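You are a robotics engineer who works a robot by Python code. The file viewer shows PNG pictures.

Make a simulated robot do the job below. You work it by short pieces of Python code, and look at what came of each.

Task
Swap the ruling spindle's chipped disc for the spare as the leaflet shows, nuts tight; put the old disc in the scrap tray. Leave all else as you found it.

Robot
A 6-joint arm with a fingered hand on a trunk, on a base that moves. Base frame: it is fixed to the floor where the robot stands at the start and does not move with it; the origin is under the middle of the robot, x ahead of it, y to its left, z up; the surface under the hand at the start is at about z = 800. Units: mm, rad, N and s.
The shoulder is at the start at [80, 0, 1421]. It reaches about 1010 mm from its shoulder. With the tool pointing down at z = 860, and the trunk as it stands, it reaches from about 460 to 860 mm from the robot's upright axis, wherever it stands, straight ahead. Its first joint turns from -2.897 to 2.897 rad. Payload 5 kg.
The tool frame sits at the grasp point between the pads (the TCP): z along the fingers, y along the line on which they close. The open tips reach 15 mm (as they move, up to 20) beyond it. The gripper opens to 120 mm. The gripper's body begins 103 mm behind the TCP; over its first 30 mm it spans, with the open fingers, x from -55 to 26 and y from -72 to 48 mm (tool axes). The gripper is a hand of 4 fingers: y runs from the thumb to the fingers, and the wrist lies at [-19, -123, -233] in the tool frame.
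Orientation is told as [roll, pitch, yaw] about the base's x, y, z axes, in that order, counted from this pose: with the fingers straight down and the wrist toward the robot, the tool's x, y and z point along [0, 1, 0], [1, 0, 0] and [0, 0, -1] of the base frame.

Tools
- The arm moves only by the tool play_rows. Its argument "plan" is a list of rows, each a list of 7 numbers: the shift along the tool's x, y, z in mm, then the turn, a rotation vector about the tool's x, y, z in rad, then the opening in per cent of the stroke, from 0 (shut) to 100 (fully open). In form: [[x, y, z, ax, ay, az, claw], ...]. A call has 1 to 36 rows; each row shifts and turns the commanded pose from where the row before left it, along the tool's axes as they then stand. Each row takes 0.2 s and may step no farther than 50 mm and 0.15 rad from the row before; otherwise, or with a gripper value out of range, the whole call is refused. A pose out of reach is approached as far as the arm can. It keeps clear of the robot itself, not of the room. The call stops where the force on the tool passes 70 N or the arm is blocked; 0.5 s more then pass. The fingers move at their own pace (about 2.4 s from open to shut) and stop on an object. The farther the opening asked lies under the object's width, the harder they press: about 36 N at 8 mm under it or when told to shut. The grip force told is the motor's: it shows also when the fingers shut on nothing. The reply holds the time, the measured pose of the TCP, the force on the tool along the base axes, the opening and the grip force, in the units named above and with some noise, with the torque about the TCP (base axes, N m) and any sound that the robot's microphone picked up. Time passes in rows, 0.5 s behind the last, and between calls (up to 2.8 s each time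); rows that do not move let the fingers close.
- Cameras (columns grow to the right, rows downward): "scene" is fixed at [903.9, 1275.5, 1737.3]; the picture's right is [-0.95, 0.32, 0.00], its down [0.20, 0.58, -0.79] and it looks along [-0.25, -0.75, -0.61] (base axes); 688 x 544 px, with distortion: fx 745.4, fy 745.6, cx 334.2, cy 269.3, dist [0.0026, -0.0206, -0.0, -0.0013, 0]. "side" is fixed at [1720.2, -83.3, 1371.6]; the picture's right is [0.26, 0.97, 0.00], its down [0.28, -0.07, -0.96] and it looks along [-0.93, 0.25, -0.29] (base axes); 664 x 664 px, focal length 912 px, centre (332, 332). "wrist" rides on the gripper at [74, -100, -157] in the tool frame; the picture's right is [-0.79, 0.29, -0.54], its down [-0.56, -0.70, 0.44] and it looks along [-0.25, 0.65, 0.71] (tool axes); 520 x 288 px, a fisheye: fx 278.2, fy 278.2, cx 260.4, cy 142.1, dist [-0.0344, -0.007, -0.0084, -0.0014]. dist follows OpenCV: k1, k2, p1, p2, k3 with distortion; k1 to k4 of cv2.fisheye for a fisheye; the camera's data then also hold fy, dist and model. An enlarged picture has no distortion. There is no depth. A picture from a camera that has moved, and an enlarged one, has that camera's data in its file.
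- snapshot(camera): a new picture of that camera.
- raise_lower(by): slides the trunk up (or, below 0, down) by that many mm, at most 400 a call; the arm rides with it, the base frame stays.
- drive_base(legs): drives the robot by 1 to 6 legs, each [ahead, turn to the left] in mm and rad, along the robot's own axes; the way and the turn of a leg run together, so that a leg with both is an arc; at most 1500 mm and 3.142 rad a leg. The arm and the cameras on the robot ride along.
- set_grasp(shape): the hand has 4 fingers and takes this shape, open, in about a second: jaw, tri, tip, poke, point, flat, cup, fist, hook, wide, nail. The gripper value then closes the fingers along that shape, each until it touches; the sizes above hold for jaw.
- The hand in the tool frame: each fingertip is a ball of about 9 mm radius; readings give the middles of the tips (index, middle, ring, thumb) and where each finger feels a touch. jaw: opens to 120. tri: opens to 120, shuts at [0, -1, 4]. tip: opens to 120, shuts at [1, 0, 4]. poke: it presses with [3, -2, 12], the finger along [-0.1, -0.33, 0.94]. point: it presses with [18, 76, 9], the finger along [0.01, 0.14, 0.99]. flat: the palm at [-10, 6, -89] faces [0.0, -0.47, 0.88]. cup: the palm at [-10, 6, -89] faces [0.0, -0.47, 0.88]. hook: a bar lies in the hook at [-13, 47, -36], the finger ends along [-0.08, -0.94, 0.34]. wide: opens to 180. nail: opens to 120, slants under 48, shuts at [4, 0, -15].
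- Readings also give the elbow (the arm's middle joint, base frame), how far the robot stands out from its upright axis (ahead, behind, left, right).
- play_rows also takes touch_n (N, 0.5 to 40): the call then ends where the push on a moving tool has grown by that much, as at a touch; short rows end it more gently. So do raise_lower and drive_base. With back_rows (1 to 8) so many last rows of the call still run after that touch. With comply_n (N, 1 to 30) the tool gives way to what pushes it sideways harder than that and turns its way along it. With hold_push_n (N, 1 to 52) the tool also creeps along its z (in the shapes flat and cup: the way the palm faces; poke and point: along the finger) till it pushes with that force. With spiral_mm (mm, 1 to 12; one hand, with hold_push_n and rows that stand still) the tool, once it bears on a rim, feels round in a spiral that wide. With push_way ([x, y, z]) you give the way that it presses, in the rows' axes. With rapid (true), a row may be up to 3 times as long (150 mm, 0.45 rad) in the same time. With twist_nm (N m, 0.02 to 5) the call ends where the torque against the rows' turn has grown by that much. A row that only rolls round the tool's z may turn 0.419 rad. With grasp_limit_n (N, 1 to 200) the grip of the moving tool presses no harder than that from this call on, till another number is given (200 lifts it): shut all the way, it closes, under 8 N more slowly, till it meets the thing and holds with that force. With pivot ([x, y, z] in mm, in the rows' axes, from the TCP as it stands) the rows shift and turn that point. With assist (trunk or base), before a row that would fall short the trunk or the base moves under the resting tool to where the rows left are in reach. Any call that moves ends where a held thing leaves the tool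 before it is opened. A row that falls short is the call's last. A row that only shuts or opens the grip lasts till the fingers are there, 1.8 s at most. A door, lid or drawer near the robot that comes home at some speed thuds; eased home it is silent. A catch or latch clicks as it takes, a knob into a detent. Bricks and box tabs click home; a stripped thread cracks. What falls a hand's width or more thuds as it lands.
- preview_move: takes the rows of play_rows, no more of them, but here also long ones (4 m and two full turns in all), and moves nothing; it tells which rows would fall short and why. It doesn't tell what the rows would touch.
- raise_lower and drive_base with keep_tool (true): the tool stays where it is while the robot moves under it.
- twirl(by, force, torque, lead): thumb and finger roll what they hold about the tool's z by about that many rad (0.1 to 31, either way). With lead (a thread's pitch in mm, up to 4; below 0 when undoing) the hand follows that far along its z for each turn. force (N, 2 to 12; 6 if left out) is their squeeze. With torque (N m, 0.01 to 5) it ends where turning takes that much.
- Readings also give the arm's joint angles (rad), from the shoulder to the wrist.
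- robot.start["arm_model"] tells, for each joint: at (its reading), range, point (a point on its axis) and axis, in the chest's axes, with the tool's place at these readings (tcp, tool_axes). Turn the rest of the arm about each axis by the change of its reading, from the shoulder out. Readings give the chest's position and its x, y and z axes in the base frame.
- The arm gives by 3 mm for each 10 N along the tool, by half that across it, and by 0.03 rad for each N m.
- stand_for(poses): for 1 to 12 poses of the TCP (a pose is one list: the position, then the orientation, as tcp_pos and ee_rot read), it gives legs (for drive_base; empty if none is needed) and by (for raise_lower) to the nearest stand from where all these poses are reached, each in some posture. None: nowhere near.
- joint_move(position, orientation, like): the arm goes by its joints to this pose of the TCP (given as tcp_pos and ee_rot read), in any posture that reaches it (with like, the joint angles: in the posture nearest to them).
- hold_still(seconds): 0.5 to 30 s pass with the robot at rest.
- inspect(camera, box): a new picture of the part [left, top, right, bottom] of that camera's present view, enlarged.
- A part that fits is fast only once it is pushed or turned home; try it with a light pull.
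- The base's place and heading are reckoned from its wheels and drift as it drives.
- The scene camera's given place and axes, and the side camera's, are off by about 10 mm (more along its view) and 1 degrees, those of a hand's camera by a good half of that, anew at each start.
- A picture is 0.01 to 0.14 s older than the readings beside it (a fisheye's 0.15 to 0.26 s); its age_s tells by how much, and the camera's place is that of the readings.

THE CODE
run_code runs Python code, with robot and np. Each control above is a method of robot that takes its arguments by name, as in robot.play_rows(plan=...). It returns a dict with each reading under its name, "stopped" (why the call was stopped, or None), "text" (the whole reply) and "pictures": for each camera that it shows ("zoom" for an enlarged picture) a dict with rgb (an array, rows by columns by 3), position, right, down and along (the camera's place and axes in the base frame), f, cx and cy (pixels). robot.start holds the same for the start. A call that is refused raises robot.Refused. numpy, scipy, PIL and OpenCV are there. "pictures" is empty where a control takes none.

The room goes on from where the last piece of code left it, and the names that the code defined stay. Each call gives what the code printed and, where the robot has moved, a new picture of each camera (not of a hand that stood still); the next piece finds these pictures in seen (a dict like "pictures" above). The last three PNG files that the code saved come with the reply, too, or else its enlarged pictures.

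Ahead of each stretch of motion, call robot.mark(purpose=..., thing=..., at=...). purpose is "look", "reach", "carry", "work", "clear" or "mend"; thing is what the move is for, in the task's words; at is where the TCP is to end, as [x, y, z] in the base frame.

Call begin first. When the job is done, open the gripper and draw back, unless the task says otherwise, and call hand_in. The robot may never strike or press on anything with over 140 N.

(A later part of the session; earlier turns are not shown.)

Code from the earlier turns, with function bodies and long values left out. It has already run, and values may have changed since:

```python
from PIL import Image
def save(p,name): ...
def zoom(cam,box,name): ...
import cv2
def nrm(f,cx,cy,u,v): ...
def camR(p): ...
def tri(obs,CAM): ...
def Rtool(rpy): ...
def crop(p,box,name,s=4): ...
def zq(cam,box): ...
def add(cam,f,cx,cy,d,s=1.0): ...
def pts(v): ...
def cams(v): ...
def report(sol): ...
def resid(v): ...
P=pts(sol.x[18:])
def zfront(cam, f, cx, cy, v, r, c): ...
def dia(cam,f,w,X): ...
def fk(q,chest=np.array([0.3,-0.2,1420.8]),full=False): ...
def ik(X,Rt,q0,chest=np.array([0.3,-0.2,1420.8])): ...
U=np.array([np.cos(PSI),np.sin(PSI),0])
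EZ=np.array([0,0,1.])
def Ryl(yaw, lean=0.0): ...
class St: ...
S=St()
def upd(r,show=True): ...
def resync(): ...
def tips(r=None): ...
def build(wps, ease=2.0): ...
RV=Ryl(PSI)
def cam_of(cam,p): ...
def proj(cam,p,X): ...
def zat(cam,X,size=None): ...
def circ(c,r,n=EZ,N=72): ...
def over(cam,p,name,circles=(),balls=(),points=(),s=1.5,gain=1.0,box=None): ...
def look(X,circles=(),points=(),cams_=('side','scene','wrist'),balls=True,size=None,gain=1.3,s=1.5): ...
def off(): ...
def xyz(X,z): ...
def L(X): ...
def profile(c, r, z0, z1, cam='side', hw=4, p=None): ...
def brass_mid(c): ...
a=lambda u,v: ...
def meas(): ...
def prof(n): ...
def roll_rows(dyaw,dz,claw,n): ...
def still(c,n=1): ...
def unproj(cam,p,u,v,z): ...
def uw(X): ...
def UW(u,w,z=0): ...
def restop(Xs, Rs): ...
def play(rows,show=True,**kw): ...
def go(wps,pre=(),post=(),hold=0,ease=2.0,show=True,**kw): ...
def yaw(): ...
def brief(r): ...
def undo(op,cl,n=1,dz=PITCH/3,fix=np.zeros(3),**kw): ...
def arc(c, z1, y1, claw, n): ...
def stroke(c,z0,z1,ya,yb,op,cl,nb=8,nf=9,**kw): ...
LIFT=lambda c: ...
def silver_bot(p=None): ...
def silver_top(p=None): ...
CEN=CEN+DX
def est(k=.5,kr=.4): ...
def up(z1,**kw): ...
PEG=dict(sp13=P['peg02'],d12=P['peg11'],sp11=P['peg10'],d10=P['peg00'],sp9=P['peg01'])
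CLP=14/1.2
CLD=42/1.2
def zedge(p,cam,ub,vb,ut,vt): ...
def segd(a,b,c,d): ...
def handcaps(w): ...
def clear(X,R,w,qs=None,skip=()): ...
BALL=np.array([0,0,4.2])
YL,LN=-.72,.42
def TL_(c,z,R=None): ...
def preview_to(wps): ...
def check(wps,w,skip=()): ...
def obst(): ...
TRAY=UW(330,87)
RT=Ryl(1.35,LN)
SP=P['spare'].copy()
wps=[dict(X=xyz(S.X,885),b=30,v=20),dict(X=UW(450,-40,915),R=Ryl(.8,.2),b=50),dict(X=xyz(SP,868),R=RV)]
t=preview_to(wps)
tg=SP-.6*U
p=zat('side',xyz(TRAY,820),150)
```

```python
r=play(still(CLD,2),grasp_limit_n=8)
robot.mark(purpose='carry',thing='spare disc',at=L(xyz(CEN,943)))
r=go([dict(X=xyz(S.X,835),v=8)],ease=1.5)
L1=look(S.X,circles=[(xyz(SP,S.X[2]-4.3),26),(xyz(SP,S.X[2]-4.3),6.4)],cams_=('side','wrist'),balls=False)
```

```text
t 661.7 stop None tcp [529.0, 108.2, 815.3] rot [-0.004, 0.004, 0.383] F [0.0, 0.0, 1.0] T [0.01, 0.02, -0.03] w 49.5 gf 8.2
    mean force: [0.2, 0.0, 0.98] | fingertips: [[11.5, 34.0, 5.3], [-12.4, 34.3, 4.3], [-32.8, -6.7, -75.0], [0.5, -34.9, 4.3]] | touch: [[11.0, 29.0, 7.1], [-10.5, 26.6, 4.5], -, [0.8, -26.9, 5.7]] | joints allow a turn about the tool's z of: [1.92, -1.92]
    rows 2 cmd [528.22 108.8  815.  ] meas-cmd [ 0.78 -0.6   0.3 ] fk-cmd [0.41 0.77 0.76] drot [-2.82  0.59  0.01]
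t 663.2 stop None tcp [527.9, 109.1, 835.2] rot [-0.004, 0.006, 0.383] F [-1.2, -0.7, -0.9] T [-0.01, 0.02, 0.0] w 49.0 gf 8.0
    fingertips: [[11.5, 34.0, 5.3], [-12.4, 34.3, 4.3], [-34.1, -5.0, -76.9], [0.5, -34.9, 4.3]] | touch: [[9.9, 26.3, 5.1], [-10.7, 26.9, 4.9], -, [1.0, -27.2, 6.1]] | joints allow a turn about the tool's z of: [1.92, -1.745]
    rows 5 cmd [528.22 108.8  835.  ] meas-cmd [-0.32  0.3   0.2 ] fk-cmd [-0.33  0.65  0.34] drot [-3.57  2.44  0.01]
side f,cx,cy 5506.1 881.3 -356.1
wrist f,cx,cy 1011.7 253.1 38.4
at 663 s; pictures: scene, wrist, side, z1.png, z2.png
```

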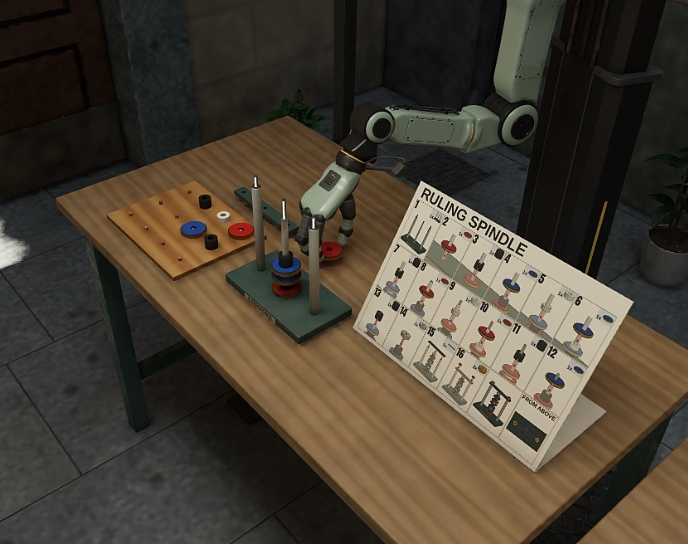

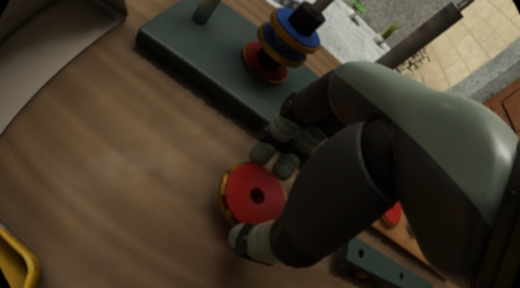

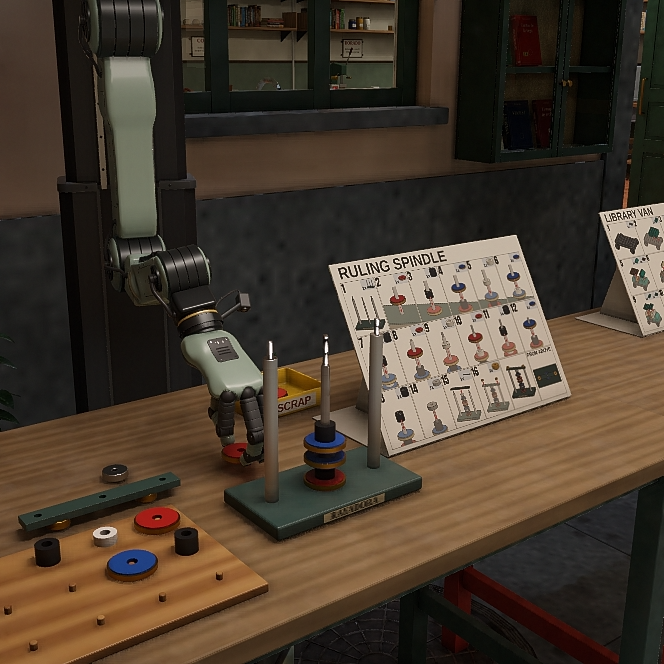

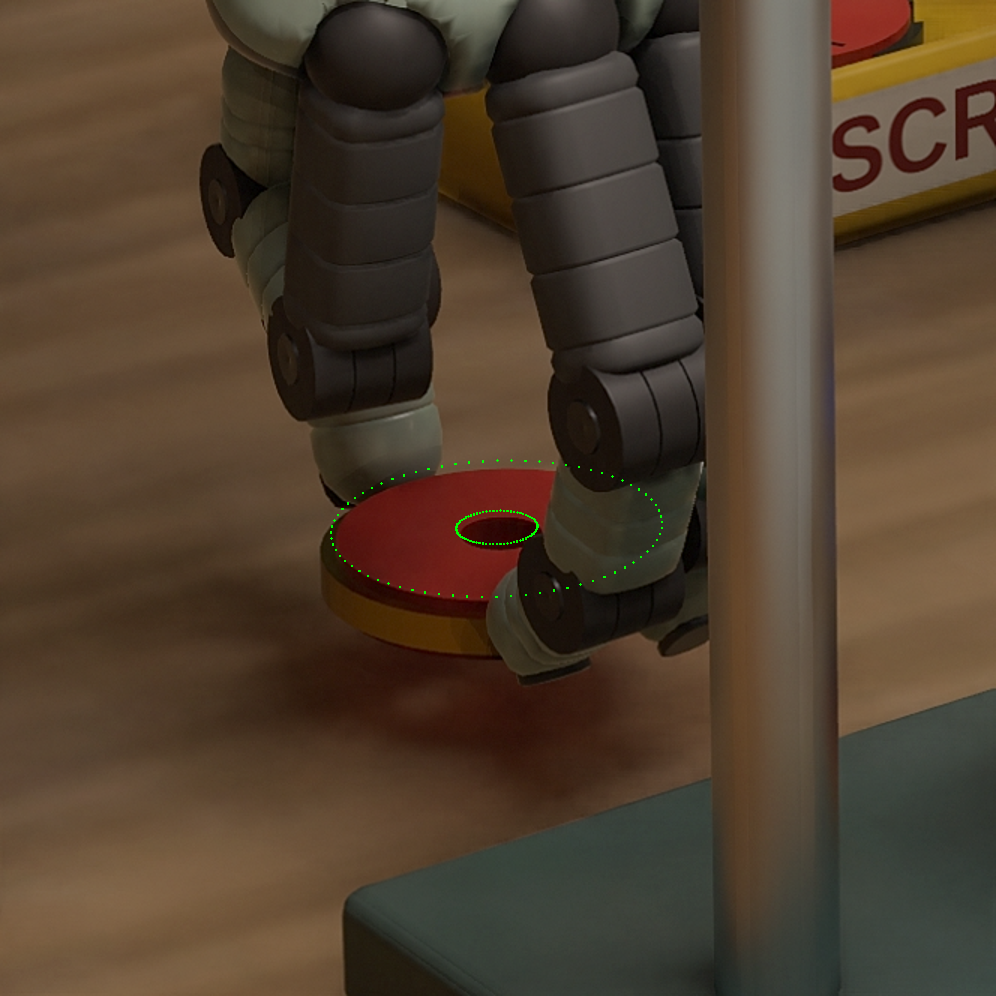

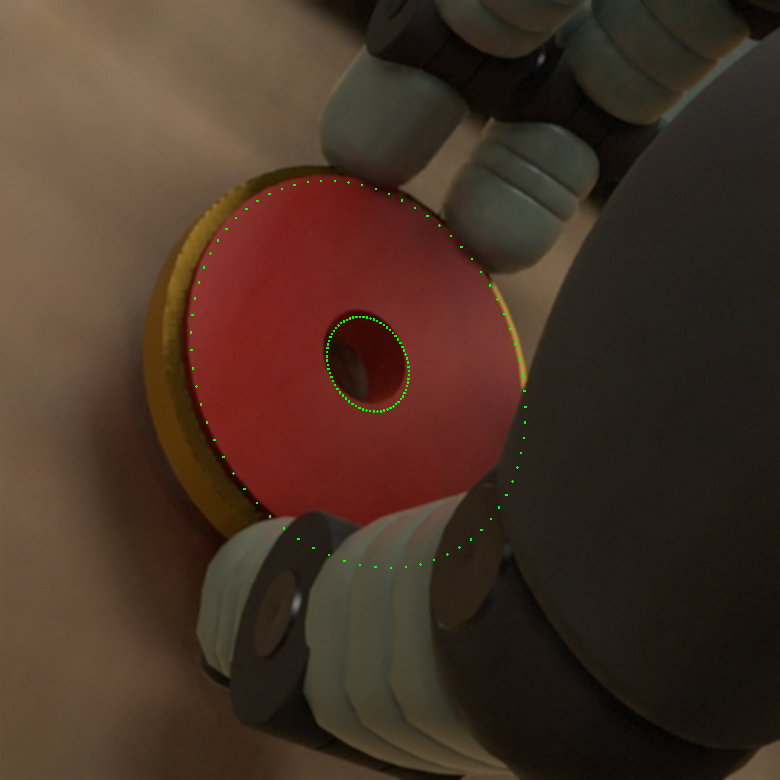

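```python
WB=[205,140,315,250]
w0=zq('wrist',WB)
r=play(still(CLD,10),grasp_limit_n=5)
w1=zq('wrist',WB)
def shift(a,b,box=(200,190,320,310)):
    g=lambda p:p['rgb'][...,0].astype(np.float32)
    T=g(a)[box[1]:box[3],box[0]:box[2]]; m=cv2.matchTemplate(g(b)[box[1]-20:box[3]+20,box[0]-20:box[2]+20],T,cv2.TM_CCOEFF_NORMED)
    j,i=np.unravel_index(m.argmax(),m.shape); sub=lambda l,c,r_:(l-r_)/(2*(l-2*c+r_))
    return i-20+sub(m[j,i-1],m[j,i],m[j,i+1]),j-20+sub(m[j-1,i],m[j,i],m[j+1,i]),m.max()
print(w0['f'],shift(w0,w1))
Image.fromarray(np.hstack([w0['rgb'],w1['rgb']])).save('z1.png')
```

```text
t 665.2 stop None tcp [527.9, 109.1, 835.1] rot [-0.004, 0.006, 0.383] F [0.0, 0.0, -0.3] T [-0.01, 0.03, 0.01] w 51.0 gf 4.8
    mean force: [0.23, -0.21, -0.72] | fingertips: [[10.4, 35.1, 4.6], [-11.2, 34.9, 4.8], [-34.0, -5.3, -76.1], [-0.6, -34.8, 3.8]] | touch: [[10.1, 27.9, 5.7], [-10.0, 27.1, 4.8], -, [0.9, -26.8, 5.6]] | joints allow a turn about the tool's z of: [1.92, -1.745]
    rows 10 cmd [528.22 108.8  835.  ] meas-cmd [-0.32  0.3   0.1 ] fk-cmd [-0.33  0.65  0.34] drot [-3.57  2.44  0.01]
1220.8 (np.float64(0.7951168715953827), np.float64(-1.541720449924469), np.float32(0.9961038))
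at 665 s; pictures: scene, wrist, side, z1.png
```

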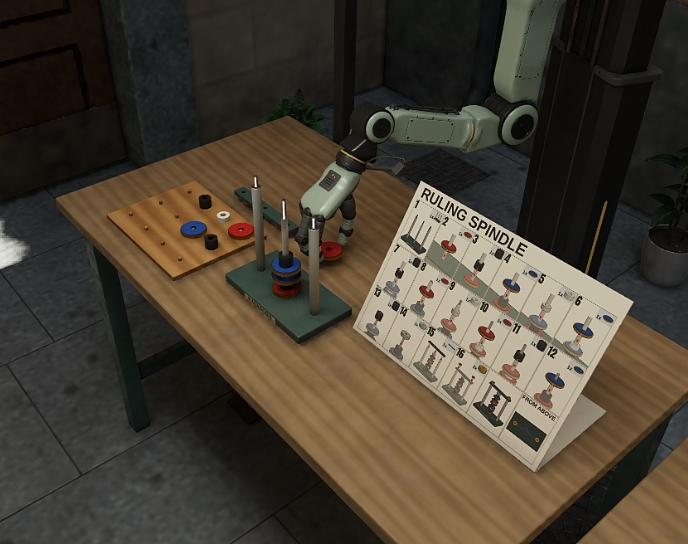

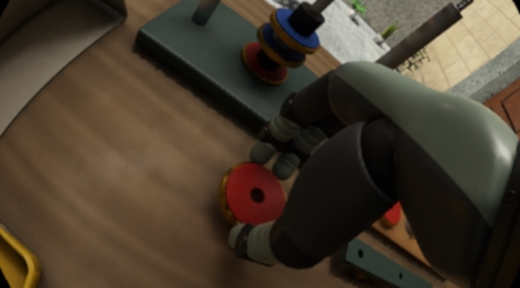

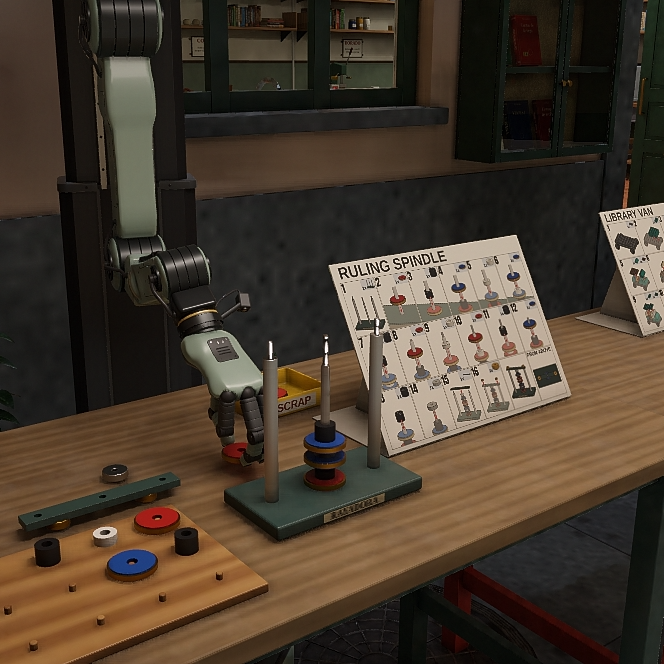

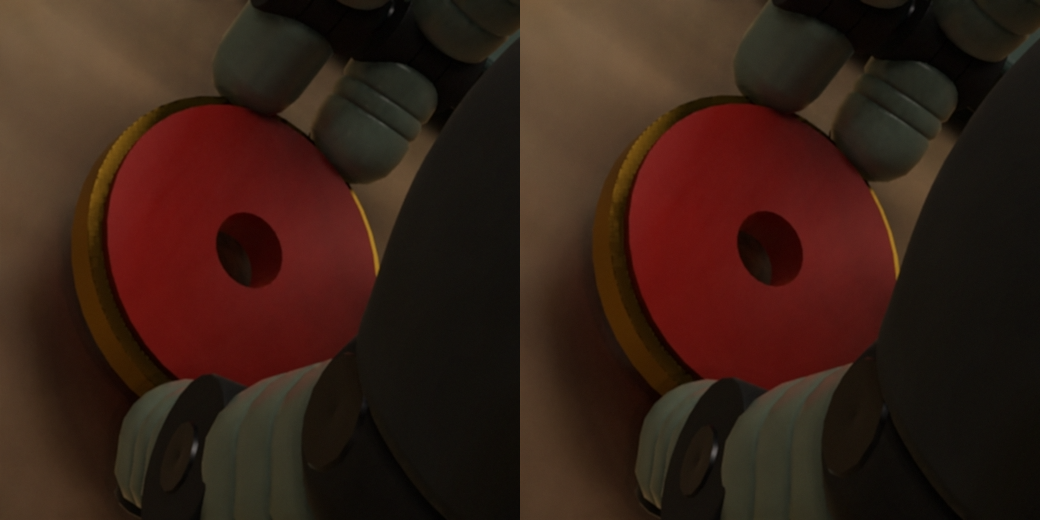

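```python
from scipy.optimize import minimize
from scipy.ndimage import map_coordinates, gaussian_filter
def fit_hole(pics,X0,r,fixz=False,rng=3.):
    ims={c:gaussian_filter(p['rgb'].astype(float),(.8,.8,0)) for c,p in pics.items()}
    t=np.linspace(0,2*np.pi,60,endpoint=False)[:,None]; ring=np.c_[np.cos(t),np.sin(t),0*t]
    def score(X):
        s=0
        for c,p in pics.items():
            uv=proj(c,p,X+r*ring); uc=proj(c,p,X)[0]; tg_=np.roll(uv,-1,0)-np.roll(uv,1,0); n=np.c_[tg_[:,1],-tg_[:,0]]; n/=np.linalg.norm(n,axis=1)[:,None]; n*=np.sign(((uv-uc)*n).sum(1))[:,None]
            f=lambda q:np.stack([map_coordinates(ims[c][...,k],[q[:,1]-.5,q[:,0]-.5],order=1) for k in range(3)],1)
            d=np.linalg.norm(f(uv+1.3*n)-f(uv-1.3*n),axis=1); s+=np.sqrt(d).mean()
        return s
    g=np.arange(-rng,rng+.01,.6); zs=[0] if fixz else np.arange(-1.8,1.81,.6)
    best=max(((score(X0+np.array([a,b,c])),a,b,c) for a in g for b in g for c in zs))
    o=minimize(lambda v:-score(X0+np.r_[v[:2],0 if fixz else v[2]]),best[1:],method='Nelder-Mead',options=dict(xatol=.02,initial_simplex=np.array(best[1:])+np.r_[np.zeros((1,3)),.3*np.eye(3)]))
    return X0+np.r_[o.x[:2],0 if fixz else o.x[2]]
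def hole(X0,r,cams_=('side','scene'),extra=(),fixz=False,s=1.2,R2=None):
    pics={c:zat(c,X0-EZ*8) for c in cams_}; X=fit_hole(pics,np.array(X0,float),r,fixz)
    for i,c in enumerate(cams_): over(c,pics[c],f'z{i+1}.png',[(X,r)]+list(extra)+([(X,R2)] if R2 else []),gain=1.4,s=s)
    print('hole',X,'from guess',X-X0); return X
TIPC=(xyz(CEN,1029.1),3)
tg=CEN-1.0*U
wps=[dict(X=xyz(S.X,1000),b=60),dict(X=UW(600,-62,1072),b=45),dict(X=xyz(tg,1066),b=14),dict(X=xyz(tg,1048),v=12,R=RV)]
check(wps,62); r=go(wps); est()
H=hole(xyz(CEN,S.X[2]-4.8),6.4,extra=[TIPC],R2=26); print('off',H-xyz(CEN,H[2]))
```

```text
check: rows 14 ik 0.0 min (('idx', 'thread'), 25.8) row 9
t 668.3 stop None tcp [643.6, 200.7, 1047.7] rot [-0.004, -0.001, 0.384] F [-0.5, 0.3, -0.8] T [-0.04, 0.0, 0.03] w 50.7 gf 5.4
    fingertips: [[10.4, 35.1, 4.6], [-11.3, 33.7, 4.2], [-34.0, -5.3, -76.1], [-0.6, -34.8, 3.8]] | touch: [[10.2, 28.0, 6.4], [-10.6, 27.2, 6.8], -, [0.3, -26.6, 5.8]] | joints allow a turn about the tool's z of: [1.222, -1.222]
    rows 14 cmd [ 643.28  202.09 1048.  ] meas-cmd [ 0.32 -1.39 -0.3 ] fk-cmd [0.32 0.07 0.25] drot [-3.34 -2.42  1.  ]
hole [ 645.38  202.31 1042.14] from guess [ 1.18 -0.16 -1.05]
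off [ 1.18 -0.16  0.  ]
at 668 s; pictures: scene, wrist, side, z1.png, z2.png
```

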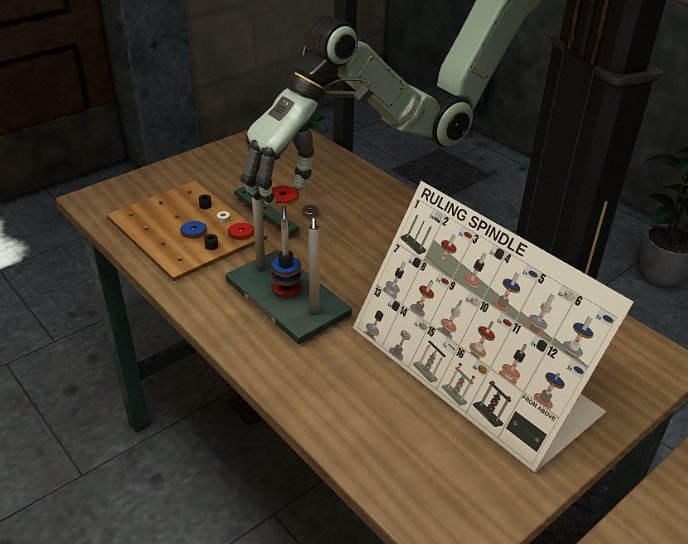

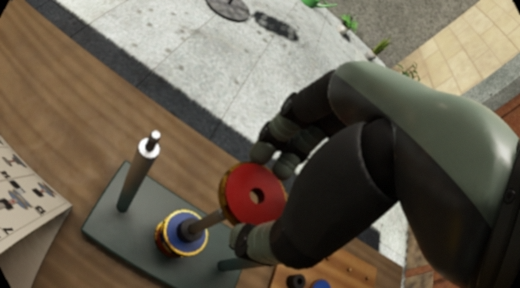

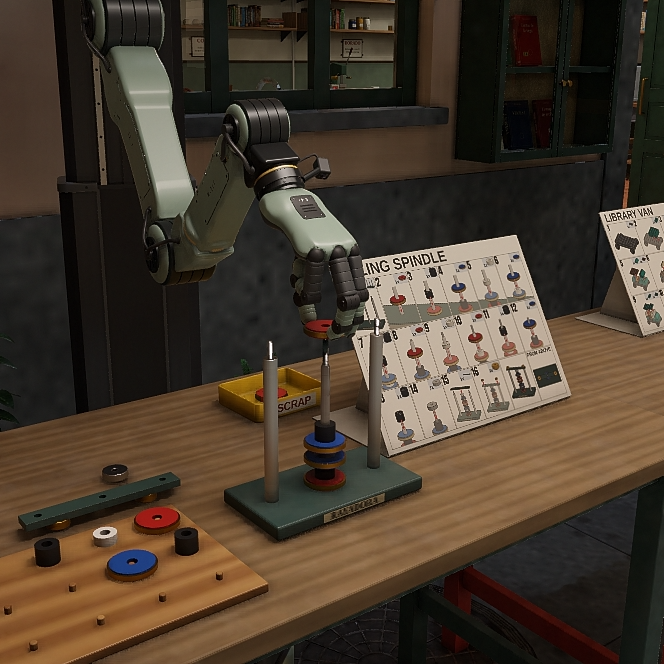

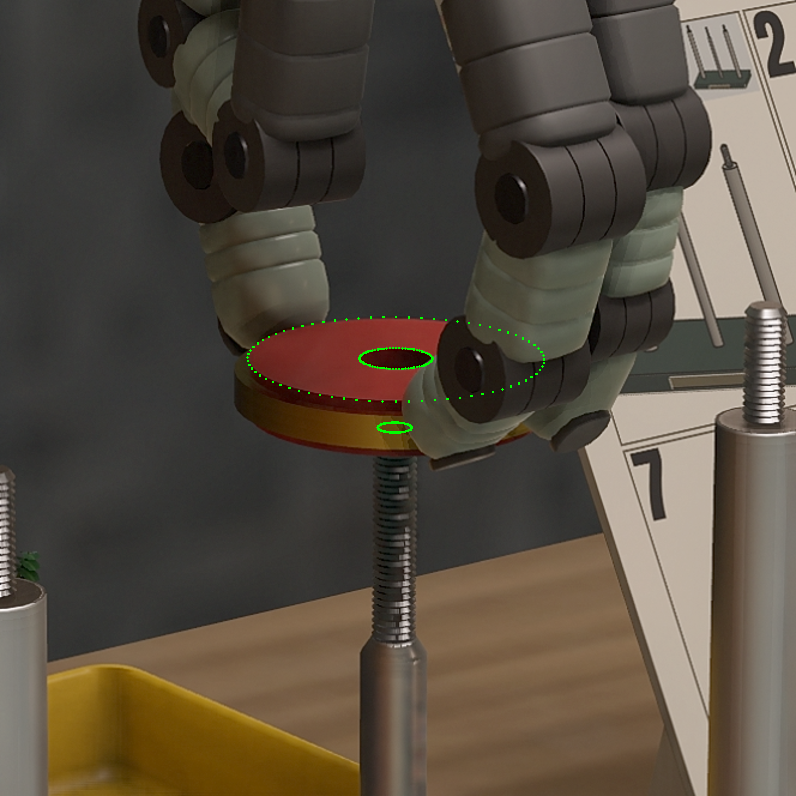

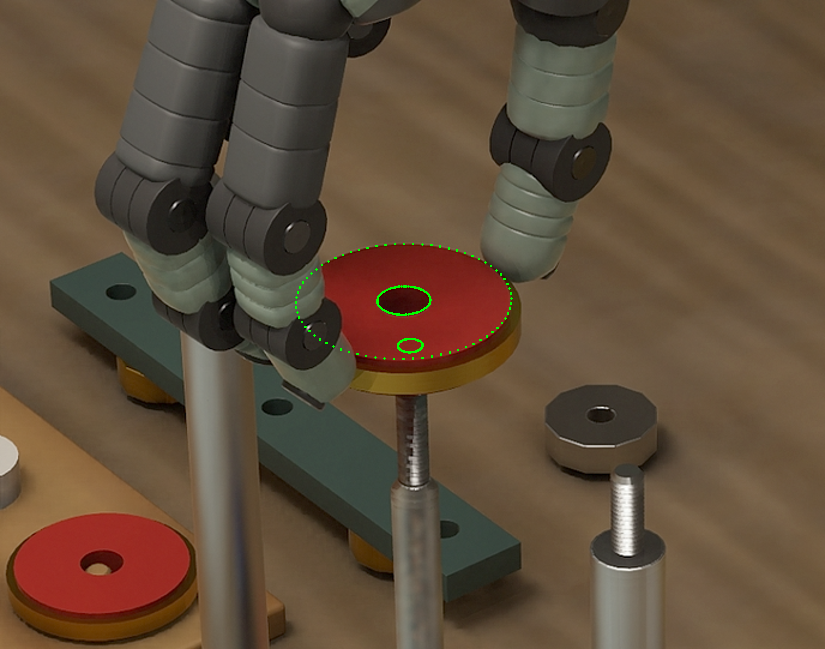

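```python
def thread_on(H,z1,c=None,touch=3,v=5):
    c=CEN if c is None else c
    d=xyz(c,0)-xyz(H,0); X=S.X+d
    return go([dict(X=X-EZ*2.5,v=2.5,b=1),dict(X=xyz(X,z1),v=v)],ease=1,touch_n=touch)
r=thread_on(H,943.5)
L1=look(xyz(CEN,975),cams_=('side','scene'),size=150,balls=False)
```

```text
t 673.6 stop None tcp [642.4, 201.2, 943.3] rot [-0.004, -0.001, 0.384] F [-0.4, 0.1, -0.1] T [0.01, 0.01, 0.05] w 50.7 gf 4.7
    fingertips: [[10.4, 35.1, 4.6], [-10.3, 35.4, 4.8], [-34.0, -5.3, -76.1], [-0.6, -34.8, 3.8]] | touch: [[10.2, 28.1, 7.2], [-9.9, 26.8, 6.2], -, [1.5, -27.2, 5.8]] | joints allow a turn about the tool's z of: [1.745, -2.443]
    rows 23 cmd [642.26 201.92 943.5 ] meas-cmd [ 0.14 -0.72 -0.2 ] fk-cmd [-0.64  0.74 -0.35] drot [-2.   -1.45  0.6 ]
side f,cx,cy 4037.8 363.0 141.7
scene f,cx,cy 3419.9 569.5 476.1
at 674 s; pictures: scene, wrist, side, z1.png, z2.png
```

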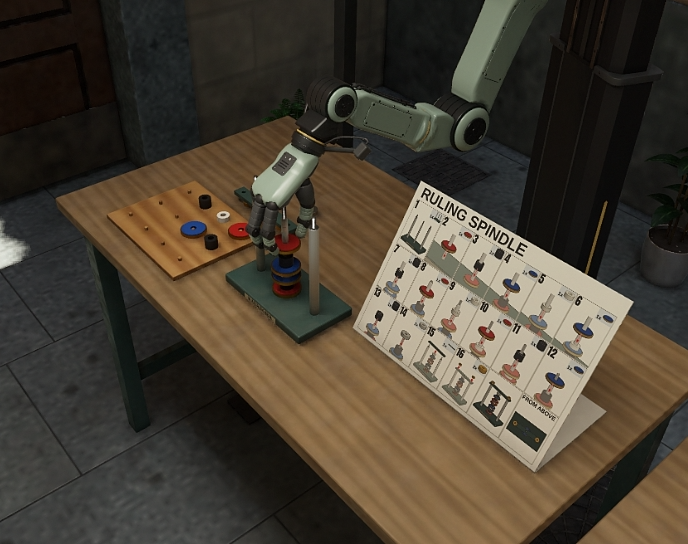

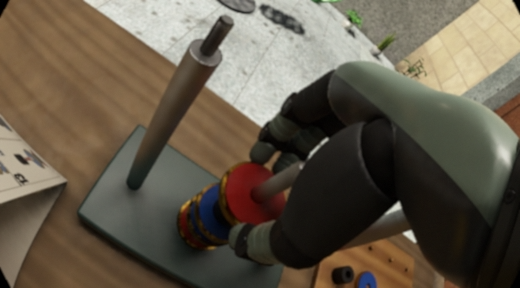

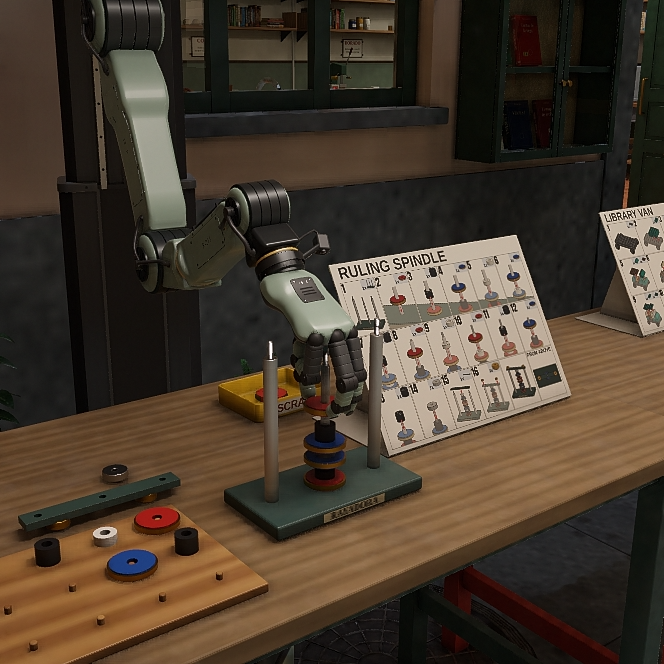

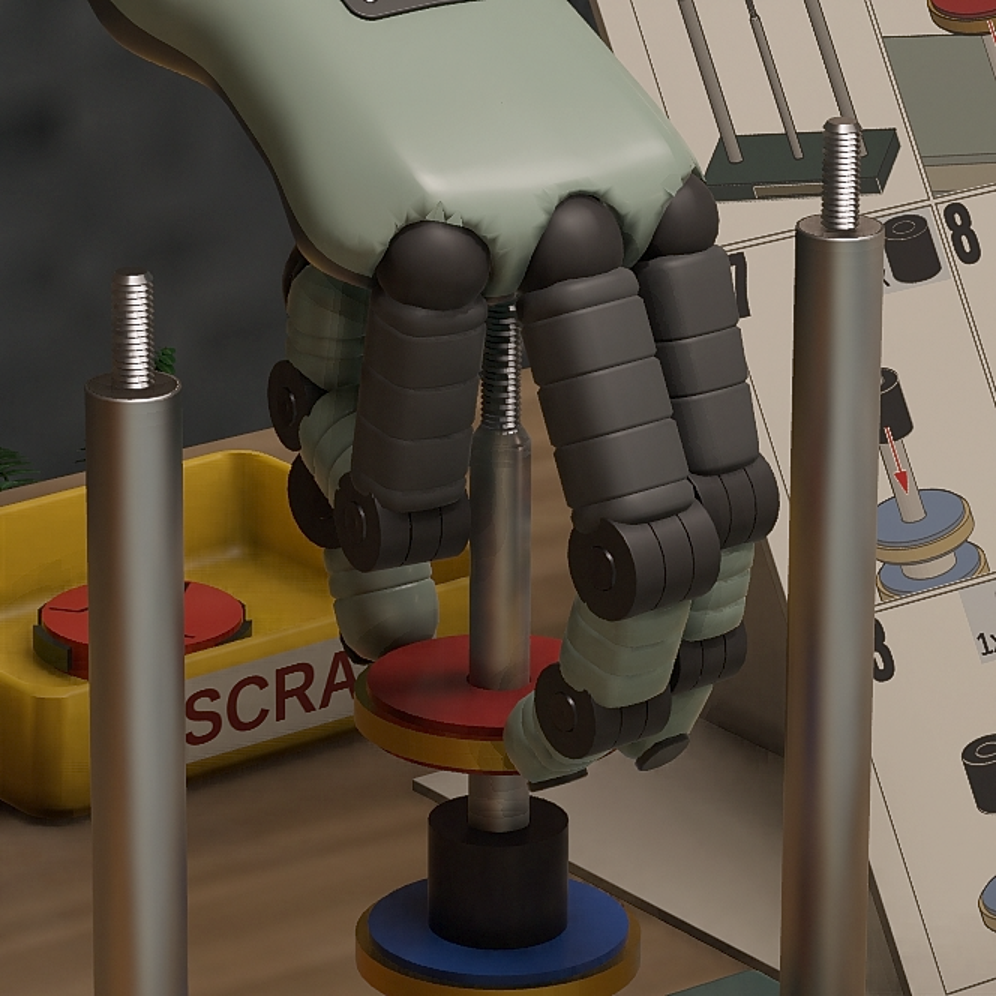

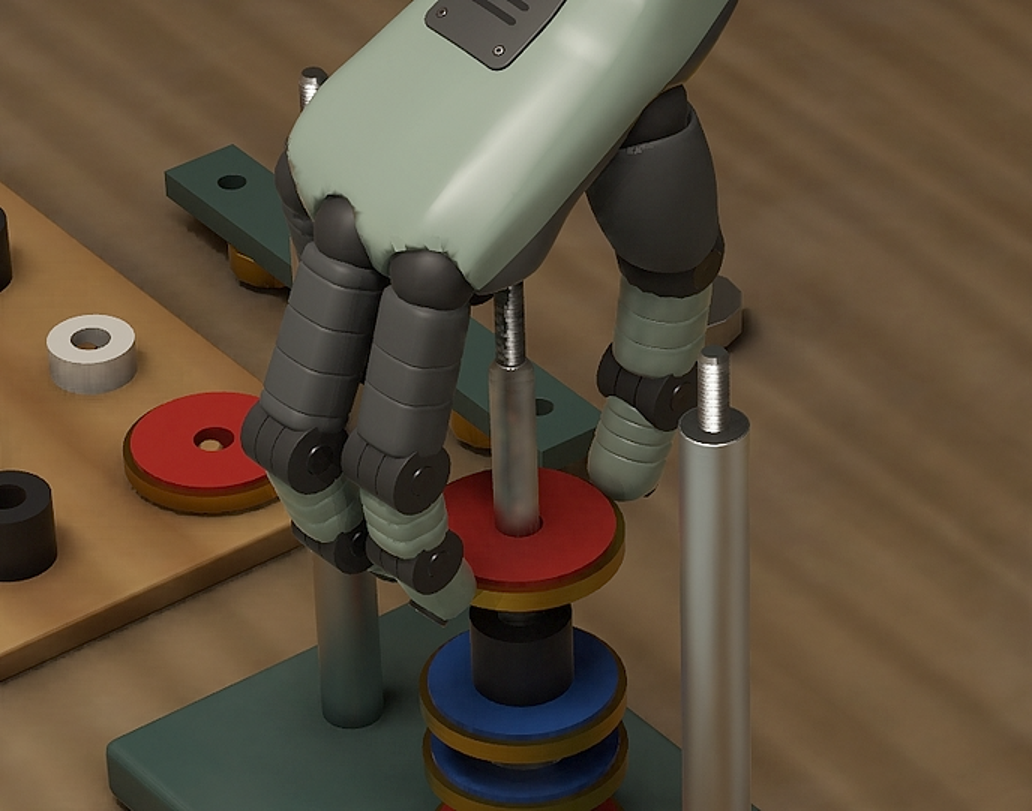

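```python
POS={}
POS['sp9']=hole(xyz(PEG['sp9'],824.5),6.4); POS['d12']=hole(xyz(PEG['d12'],821.7),6.4); POS['sp11']=hole(xyz(PEG['sp11'],834),6.4); POS['sp13']=hole(xyz(PEG['sp13'],834),6.4)
robot.mark(purpose='clear',thing='spare disc',at=L(xyz(CEN,1070)))
r=play(still(66/1.2))
tg=POS['sp9']-1.0*U
robot.mark(purpose='reach',thing='white spacer',at=L(xyz(tg,826.5)))
wps=[dict(X=xyz(S.X,1075),b=25,v=25),dict(X=UW(640,-290,1075),b=70,w=45),dict(X=xyz(tg,890),b=40,w=37,R=RV),dict(X=xyz(tg,834),v=22)]
r=go(wps); est()
r=go([dict(X=xyz(tg,823),v=2.5)],ease=0,touch_n=2)
p=zat('side',xyz(CEN,905)); over('side',p,'z1.png',[(xyz(CEN,916.7),26)],gain=1.3,s=1.2)
p=zat('scene',POS['sp9']); over('scene',p,'z2.png',[(POS['sp9'],14)],tips()[[0,1,3]],gain=1.3,s=1.2)
```

```text
hole [711.05 -86.33 824.19] from guess [-1.13  1.27 -0.31]
hole [781.4  -58.91 822.03] from guess [-0.3   0.68  0.33]
hole [754.79   5.36 834.07] from guess [-0.79  0.11  0.07]
hole [ 739.29 -151.33  834.11] from guess [0.99 1.11 0.11]
t 674.8 stop None tcp [642.4, 201.3, 943.3] rot [-0.004, -0.001, 0.384] F [0.0, -0.1, 0.6] T [0.03, -0.01, 0.01] w 64.9 gf 0.0
    mean force: [0.14, -0.06, -0.41] | fingertips: [[11.7, 42.5, 5.0], [-10.9, 42.6, 5.0], [-31.8, -8.4, -65.5], [0.3, -43.2, 2.8]] | joints allow a turn about the tool's z of: [1.745, -2.443]
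    rows 1 cmd [642.26 201.92 943.5 ] meas-cmd [ 0.14 -0.62 -0.2 ] fk-cmd [-1.04  0.71 -0.79] drot [-2.   -1.45  0.6 ]
t 679.6 stop None tcp [709.9, -86.5, 833.9] rot [-0.003, -0.001, 0.384] F [-0.5, 0.2, -0.9] T [-0.02, 0.01, -0.01] w 38.4 gf 0.1
    fingertips: [[11.0, 28.1, 4.8], [-11.7, 27.0, 3.9], [-33.5, -8.3, -65.2], [0.0, -28.9, 3.5]] | joints allow a turn about the tool's z of: [2.269, -0.873]
    rows 22 cmd [710.12 -86.7  834.  ] meas-cmd [-0.22  0.2  -0.1 ] fk-cmd [-1.23 -0.16 -1.1 ] drot [-2.41 -2.05  1.  ]
t 681.1 stop stopped in row 5: the force on the tool changed by as much as was asked; the commanded pose now lies on the row's line, as far along as the tool got tcp [709.1, -86.7, 826.9] rot [-0.004, -0.001, 0.384] F [-0.1, 0.3, 0.5] T [0.0, -0.01, -0.01] w 38.9 gf 0.1
    fingertips: [[11.0, 28.1, 4.8], [-11.7, 27.0, 3.9], [-33.5, -8.3, -65.2], [-0.5, -29.2, 2.1]] | touch: [-, -, -, [5.2, -33.0, 15.2]] | joints allow a turn about the tool's z of: [2.269, -0.873] | stopped in row 5: the force on the tool changed by as much as was asked; the commanded pose now lies on the row's line, as far along as the tool got
    rows 5 cmd [709.99 -86.7  826.69] meas-cmd [-0.89  0.    0.21] fk-cmd [-1.4   0.19 -0.25] drot [-2.37 -1.6   0.6 ]
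at 681 s; pictures: scene, wrist, side, z1.png, z2.png
```

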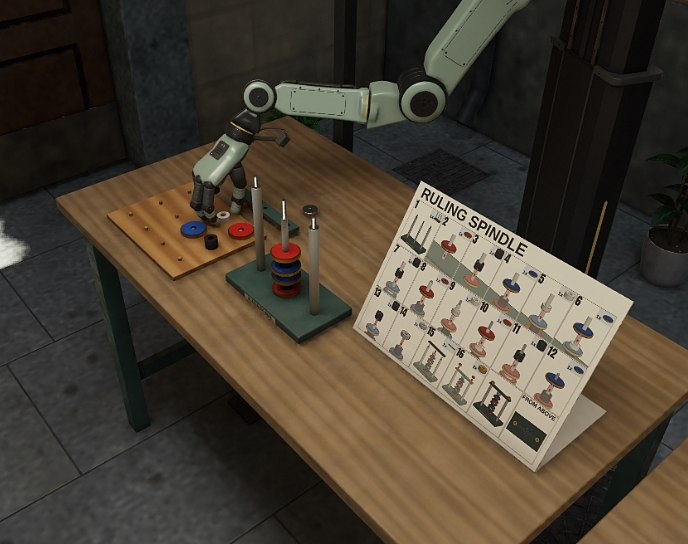

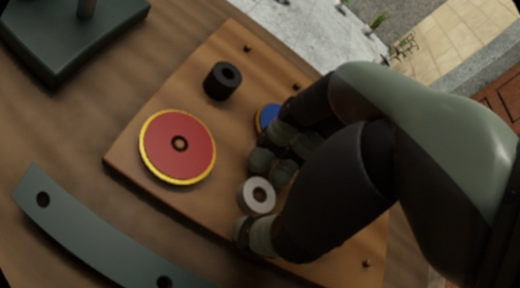

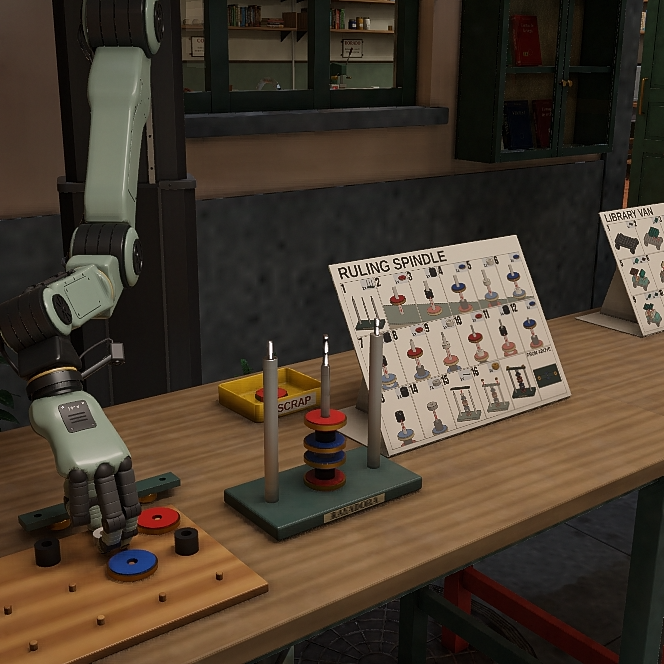

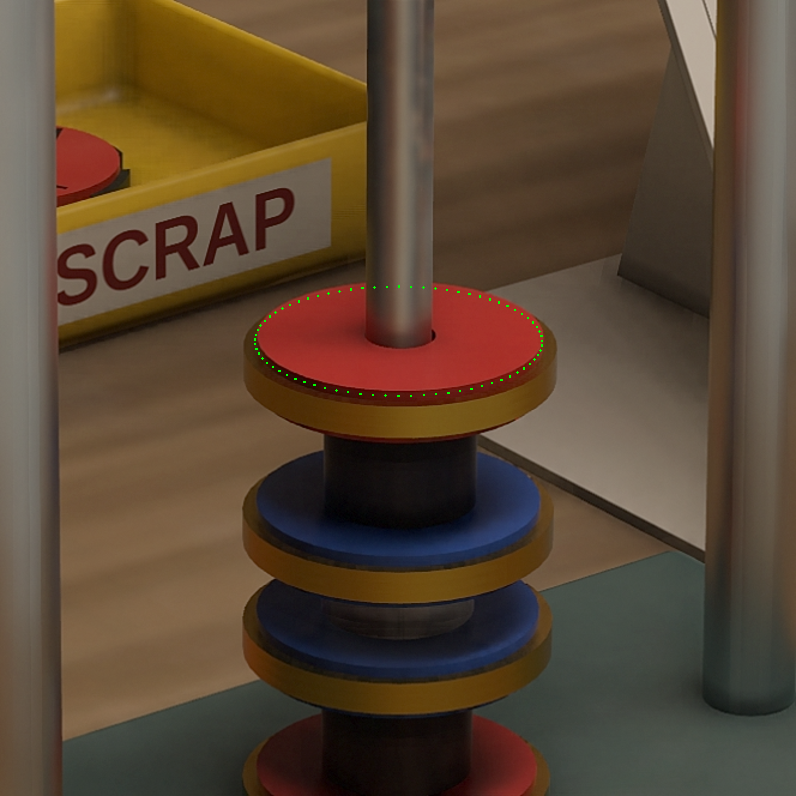

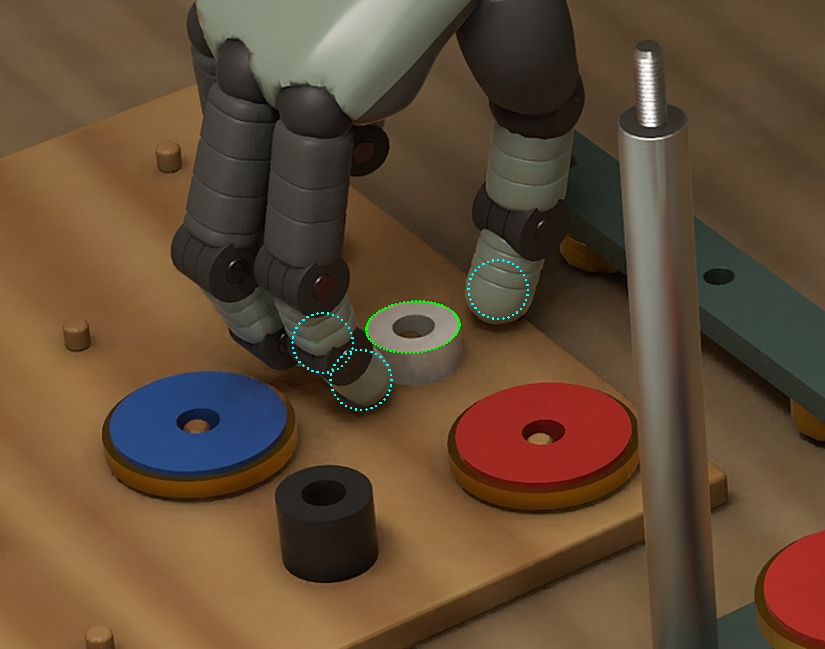

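```python
def to_spindle(zh,dU=1.3,via=None):
    tg=CEN-dU*U
    wps=[dict(X=xyz(S.X,S.X[2]+14),b=0,v=8),dict(X=xyz(S.X,920),b=50),dict(X=via if via is not None else UW(uw(S.X)[0]*.7+675*.3,-265,1080),b=70),dict(X=xyz(tg,1074),b=20),dict(X=xyz(tg,zh),v=12,R=RV)]
    check(wps,45); r=go(wps); est(); return r
r=play(still(CLP,2),grasp_limit_n=7)
robot.mark(purpose='carry',thing='white spacer',at=L(xyz(CEN,943)))
r=to_spindle(1048)
H=hole(xyz(CEN,S.X[2]-2.6),6.4,extra=[TIPC],R2=14); print('off',H-xyz(CEN,H[2]))
```

```text
t 682.4 stop None tcp [709.1, -86.6, 826.8] rot [-0.003, -0.001, 0.384] F [-0.2, 0.1, 1.1] T [-0.01, 0.03, -0.01] w 22.2 gf 7.7
    mean force: [-0.21, -0.08, 0.86] | fingertips: [[11.4, 20.9, 5.0], [-10.6, 20.0, 3.8], [-32.8, -8.0, -71.5], [1.2, -18.9, 3.6]] | touch: [[5.1, 13.4, 5.4], [-7.7, 13.6, 5.5], -, [2.5, -12.2, 4.1]] | joints allow a turn about the tool's z of: [2.269, -0.873]
    rows 2 cmd [709.99 -86.7  826.69] meas-cmd [-0.89  0.1   0.11] fk-cmd [-1.3   0.19 -0.25] drot [-1.44 -1.23  0.6 ]
check: rows 21 ik 0.0 min (('idx', 'thread'), 21.7) row 20
t 686.9 stop None tcp [644.5, 202.2, 1049.2] rot [0.003, -0.001, 0.382] F [0.2, -0.6, -0.3] T [0.02, 0.01, 0.02] w 21.3 gf 6.9
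    fingertips: [[12.4, 19.5, 4.7], [-11.0, 18.8, 4.4], [-32.6, -5.5, -77.7], [0.0, -18.7, 2.8]] | touch: [[6.4, 13.7, 4.9], [-8.4, 13.3, 3.1], -, [0.9, -12.2, 3.0]] | joints allow a turn about the tool's z of: [1.222, -1.222]
    rows 21 cmd [ 643.    201.98 1048.  ] meas-cmd [1.5  0.22 1.2 ] fk-cmd [0.52 0.95 1.72] drot [ 3.16  0.19 -1.  ]
hole [ 646.47  202.66 1046.8 ] from guess [2.26 0.2  0.67]
off [2.26 0.2  0.  ]
at 687 s; pictures: scene, wrist, side, z1.png, z2.png
```

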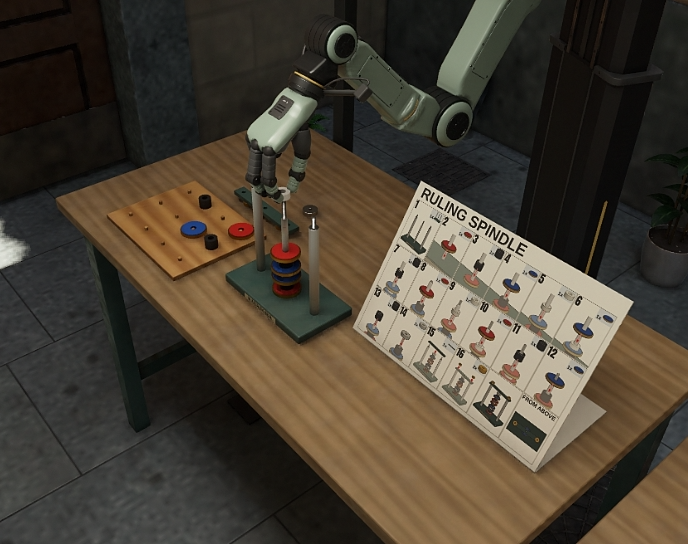

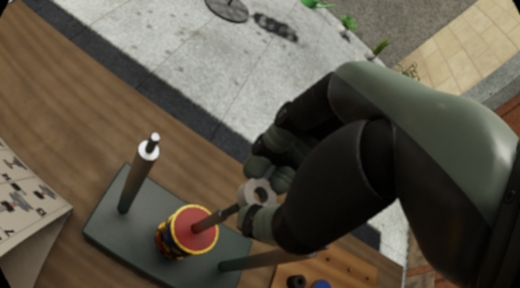

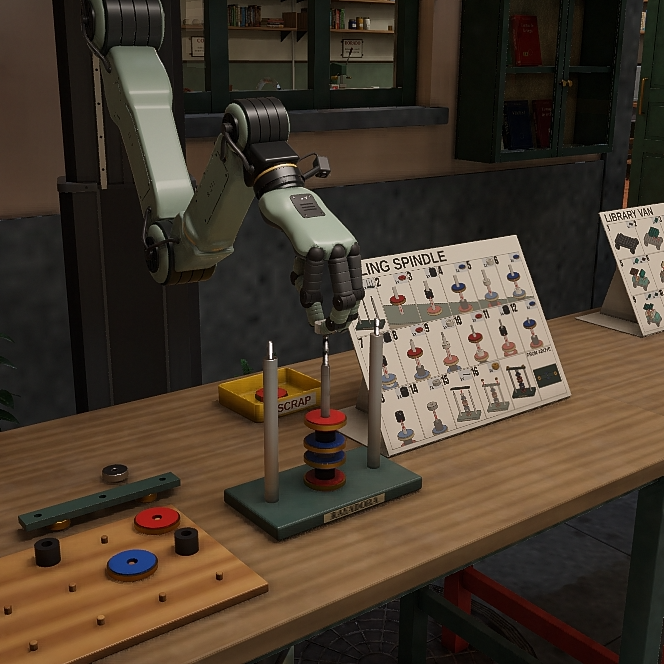

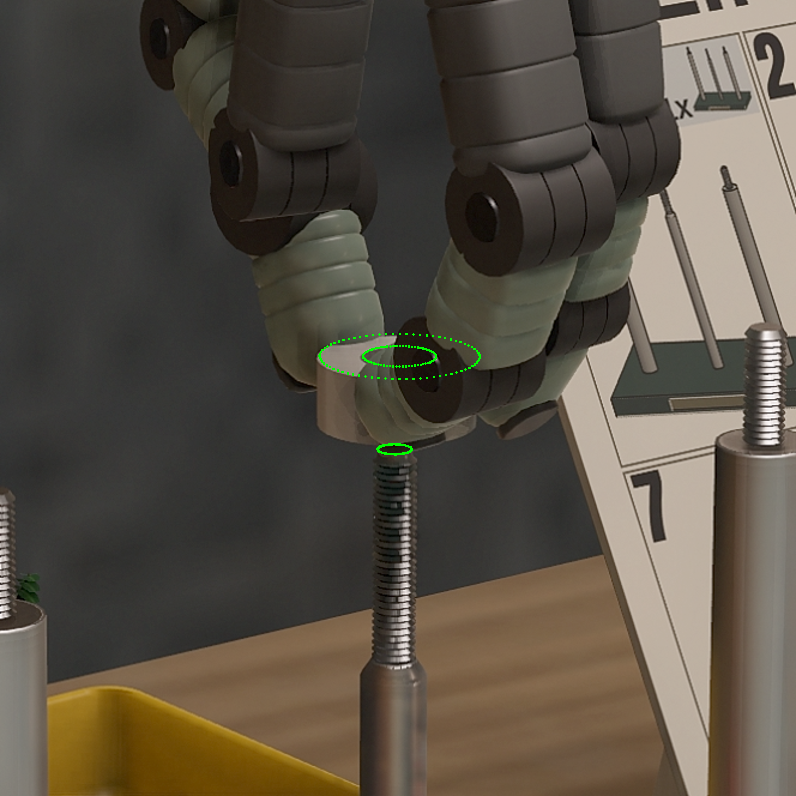

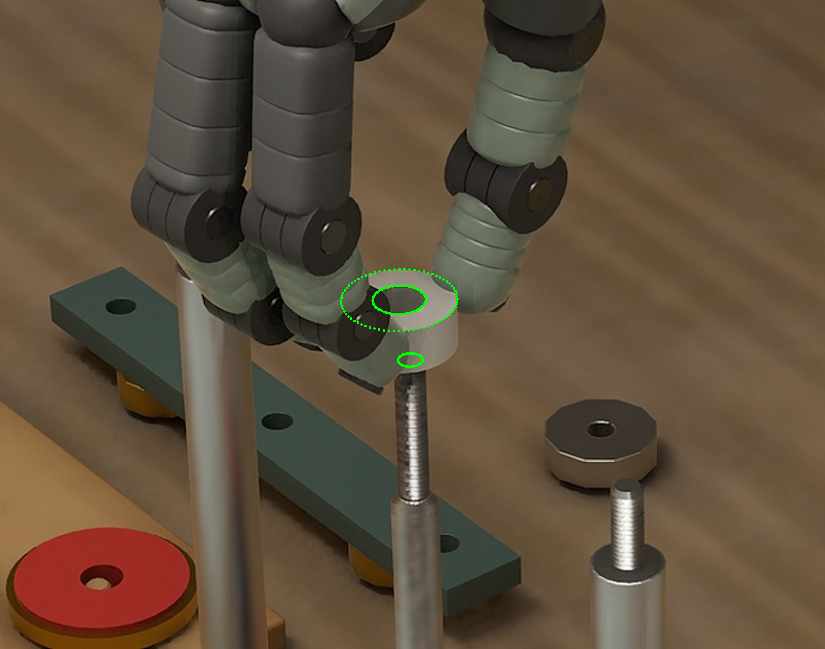

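```python
r=thread_on(H+np.array([.3,-.3,0]),943)
p=zat('side',xyz(CEN,930)); over('side',p,'z1.png',gain=1.3,s=1)
if not r['stopped']:
    robot.mark(purpose='clear',thing='white spacer',at=L(xyz(CEN,1070)))
    r=play(still(40/1.2))
    POS['d10']=hole(xyz(PEG['d10'],821.7),6.4)
    tg=POS['d10']-1.0*U
    robot.mark(purpose='reach',thing='upper red disc',at=L(xyz(tg,826.3)))
    wps=[dict(X=xyz(S.X,1075),b=25,v=25),dict(X=UW(635,-265,1075),b=60,w=55),dict(X=xyz(tg,890),b=40,w=64,R=RV),dict(X=xyz(tg,834),v=22)]
    check(wps,66); r=go(wps); est()
    p=zat('side',xyz(CEN,915)); over('side',p,'z1.png',[(xyz(CEN,929.5),14)],gain=1.3,s=1.2)
    p=zat('scene',POS['d10']); over('scene',p,'z2.png',[(POS['d10'],26)],tips()[[0,1,3]],gain=1.3,s=1.2)
    p=zat('side',POS['d10']); over('side',p,'z3.png',[(POS['d10'],26)],tips()[[0,1,3]],gain=1.3,s=1.2)
```

```text
t 692.1 stop None tcp [641.9, 203.0, 943.4] rot [0.005, -0.001, 0.382] F [0.2, 0.3, 0.2] T [0.0, 0.0, -0.01] w 21.3 gf 7.2
    fingertips: [[12.1, 18.6, 4.7], [-9.8, 20.6, 3.9], [-32.6, -5.5, -77.7], [1.1, -18.7, 3.3]] | touch: [[6.7, 13.8, 5.3], [-8.1, 13.7, 4.7], -, [2.1, -11.2, 2.5]] | joints allow a turn about the tool's z of: [1.745, -2.443]
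    rows 24 cmd [640.94 202.38 943.  ] meas-cmd [0.96 0.62 0.4 ] fk-cmd [-0.19  0.7   0.92] drot [ 3.75  0.86 -0.6 ]
t 693.7 stop None tcp [642.0, 203.0, 943.7] rot [0.005, -0.001, 0.382] F [0.6, 0.1, -0.6] T [-0.01, -0.03, 0.02] w 41.0 gf 0.0
    mean force: [-0.21, 0.07, 0.02] | fingertips: [[11.7, 29.3, 5.2], [-11.3, 29.2, 4.1], [-33.9, -7.8, -65.7], [-0.2, -30.2, 3.5]] | joints allow a turn about the tool's z of: [1.745, -2.443]
    rows 1 cmd [640.94 202.38 943.  ] meas-cmd [1.06 0.62 0.7 ] fk-cmd [-0.19  0.7   0.92] drot [ 3.75  0.86 -0.6 ]
hole [684.98 -23.02 822.23] from guess [-1.07 -0.25  0.53]
check: rows 21 ik 0.0 min (('mid', 'shaft'), -4.7) row 0
t 698.3 stop None tcp [683.3, -23.8, 834.1] rot [0.005, 0.0, 0.382] F [0.1, 1.1, 0.2] T [-0.01, -0.02, -0.03] w 63.0 gf 0.1
    fingertips: [[10.9, 40.9, 5.3], [-11.9, 40.2, 4.4], [-33.6, -7.1, -64.6], [-0.1, -42.3, 2.9]] | joints allow a turn about the tool's z of: [2.443, -1.396]
    rows 21 cmd [684.05 -23.39 834.  ] meas-cmd [-0.75 -0.41  0.1 ] fk-cmd [-1.44  1.   -0.34] drot [ 4.64  1.87 -1.  ]
at 698 s; pictures: scene, wrist, side, z1.png, z2.png, z3.png
```

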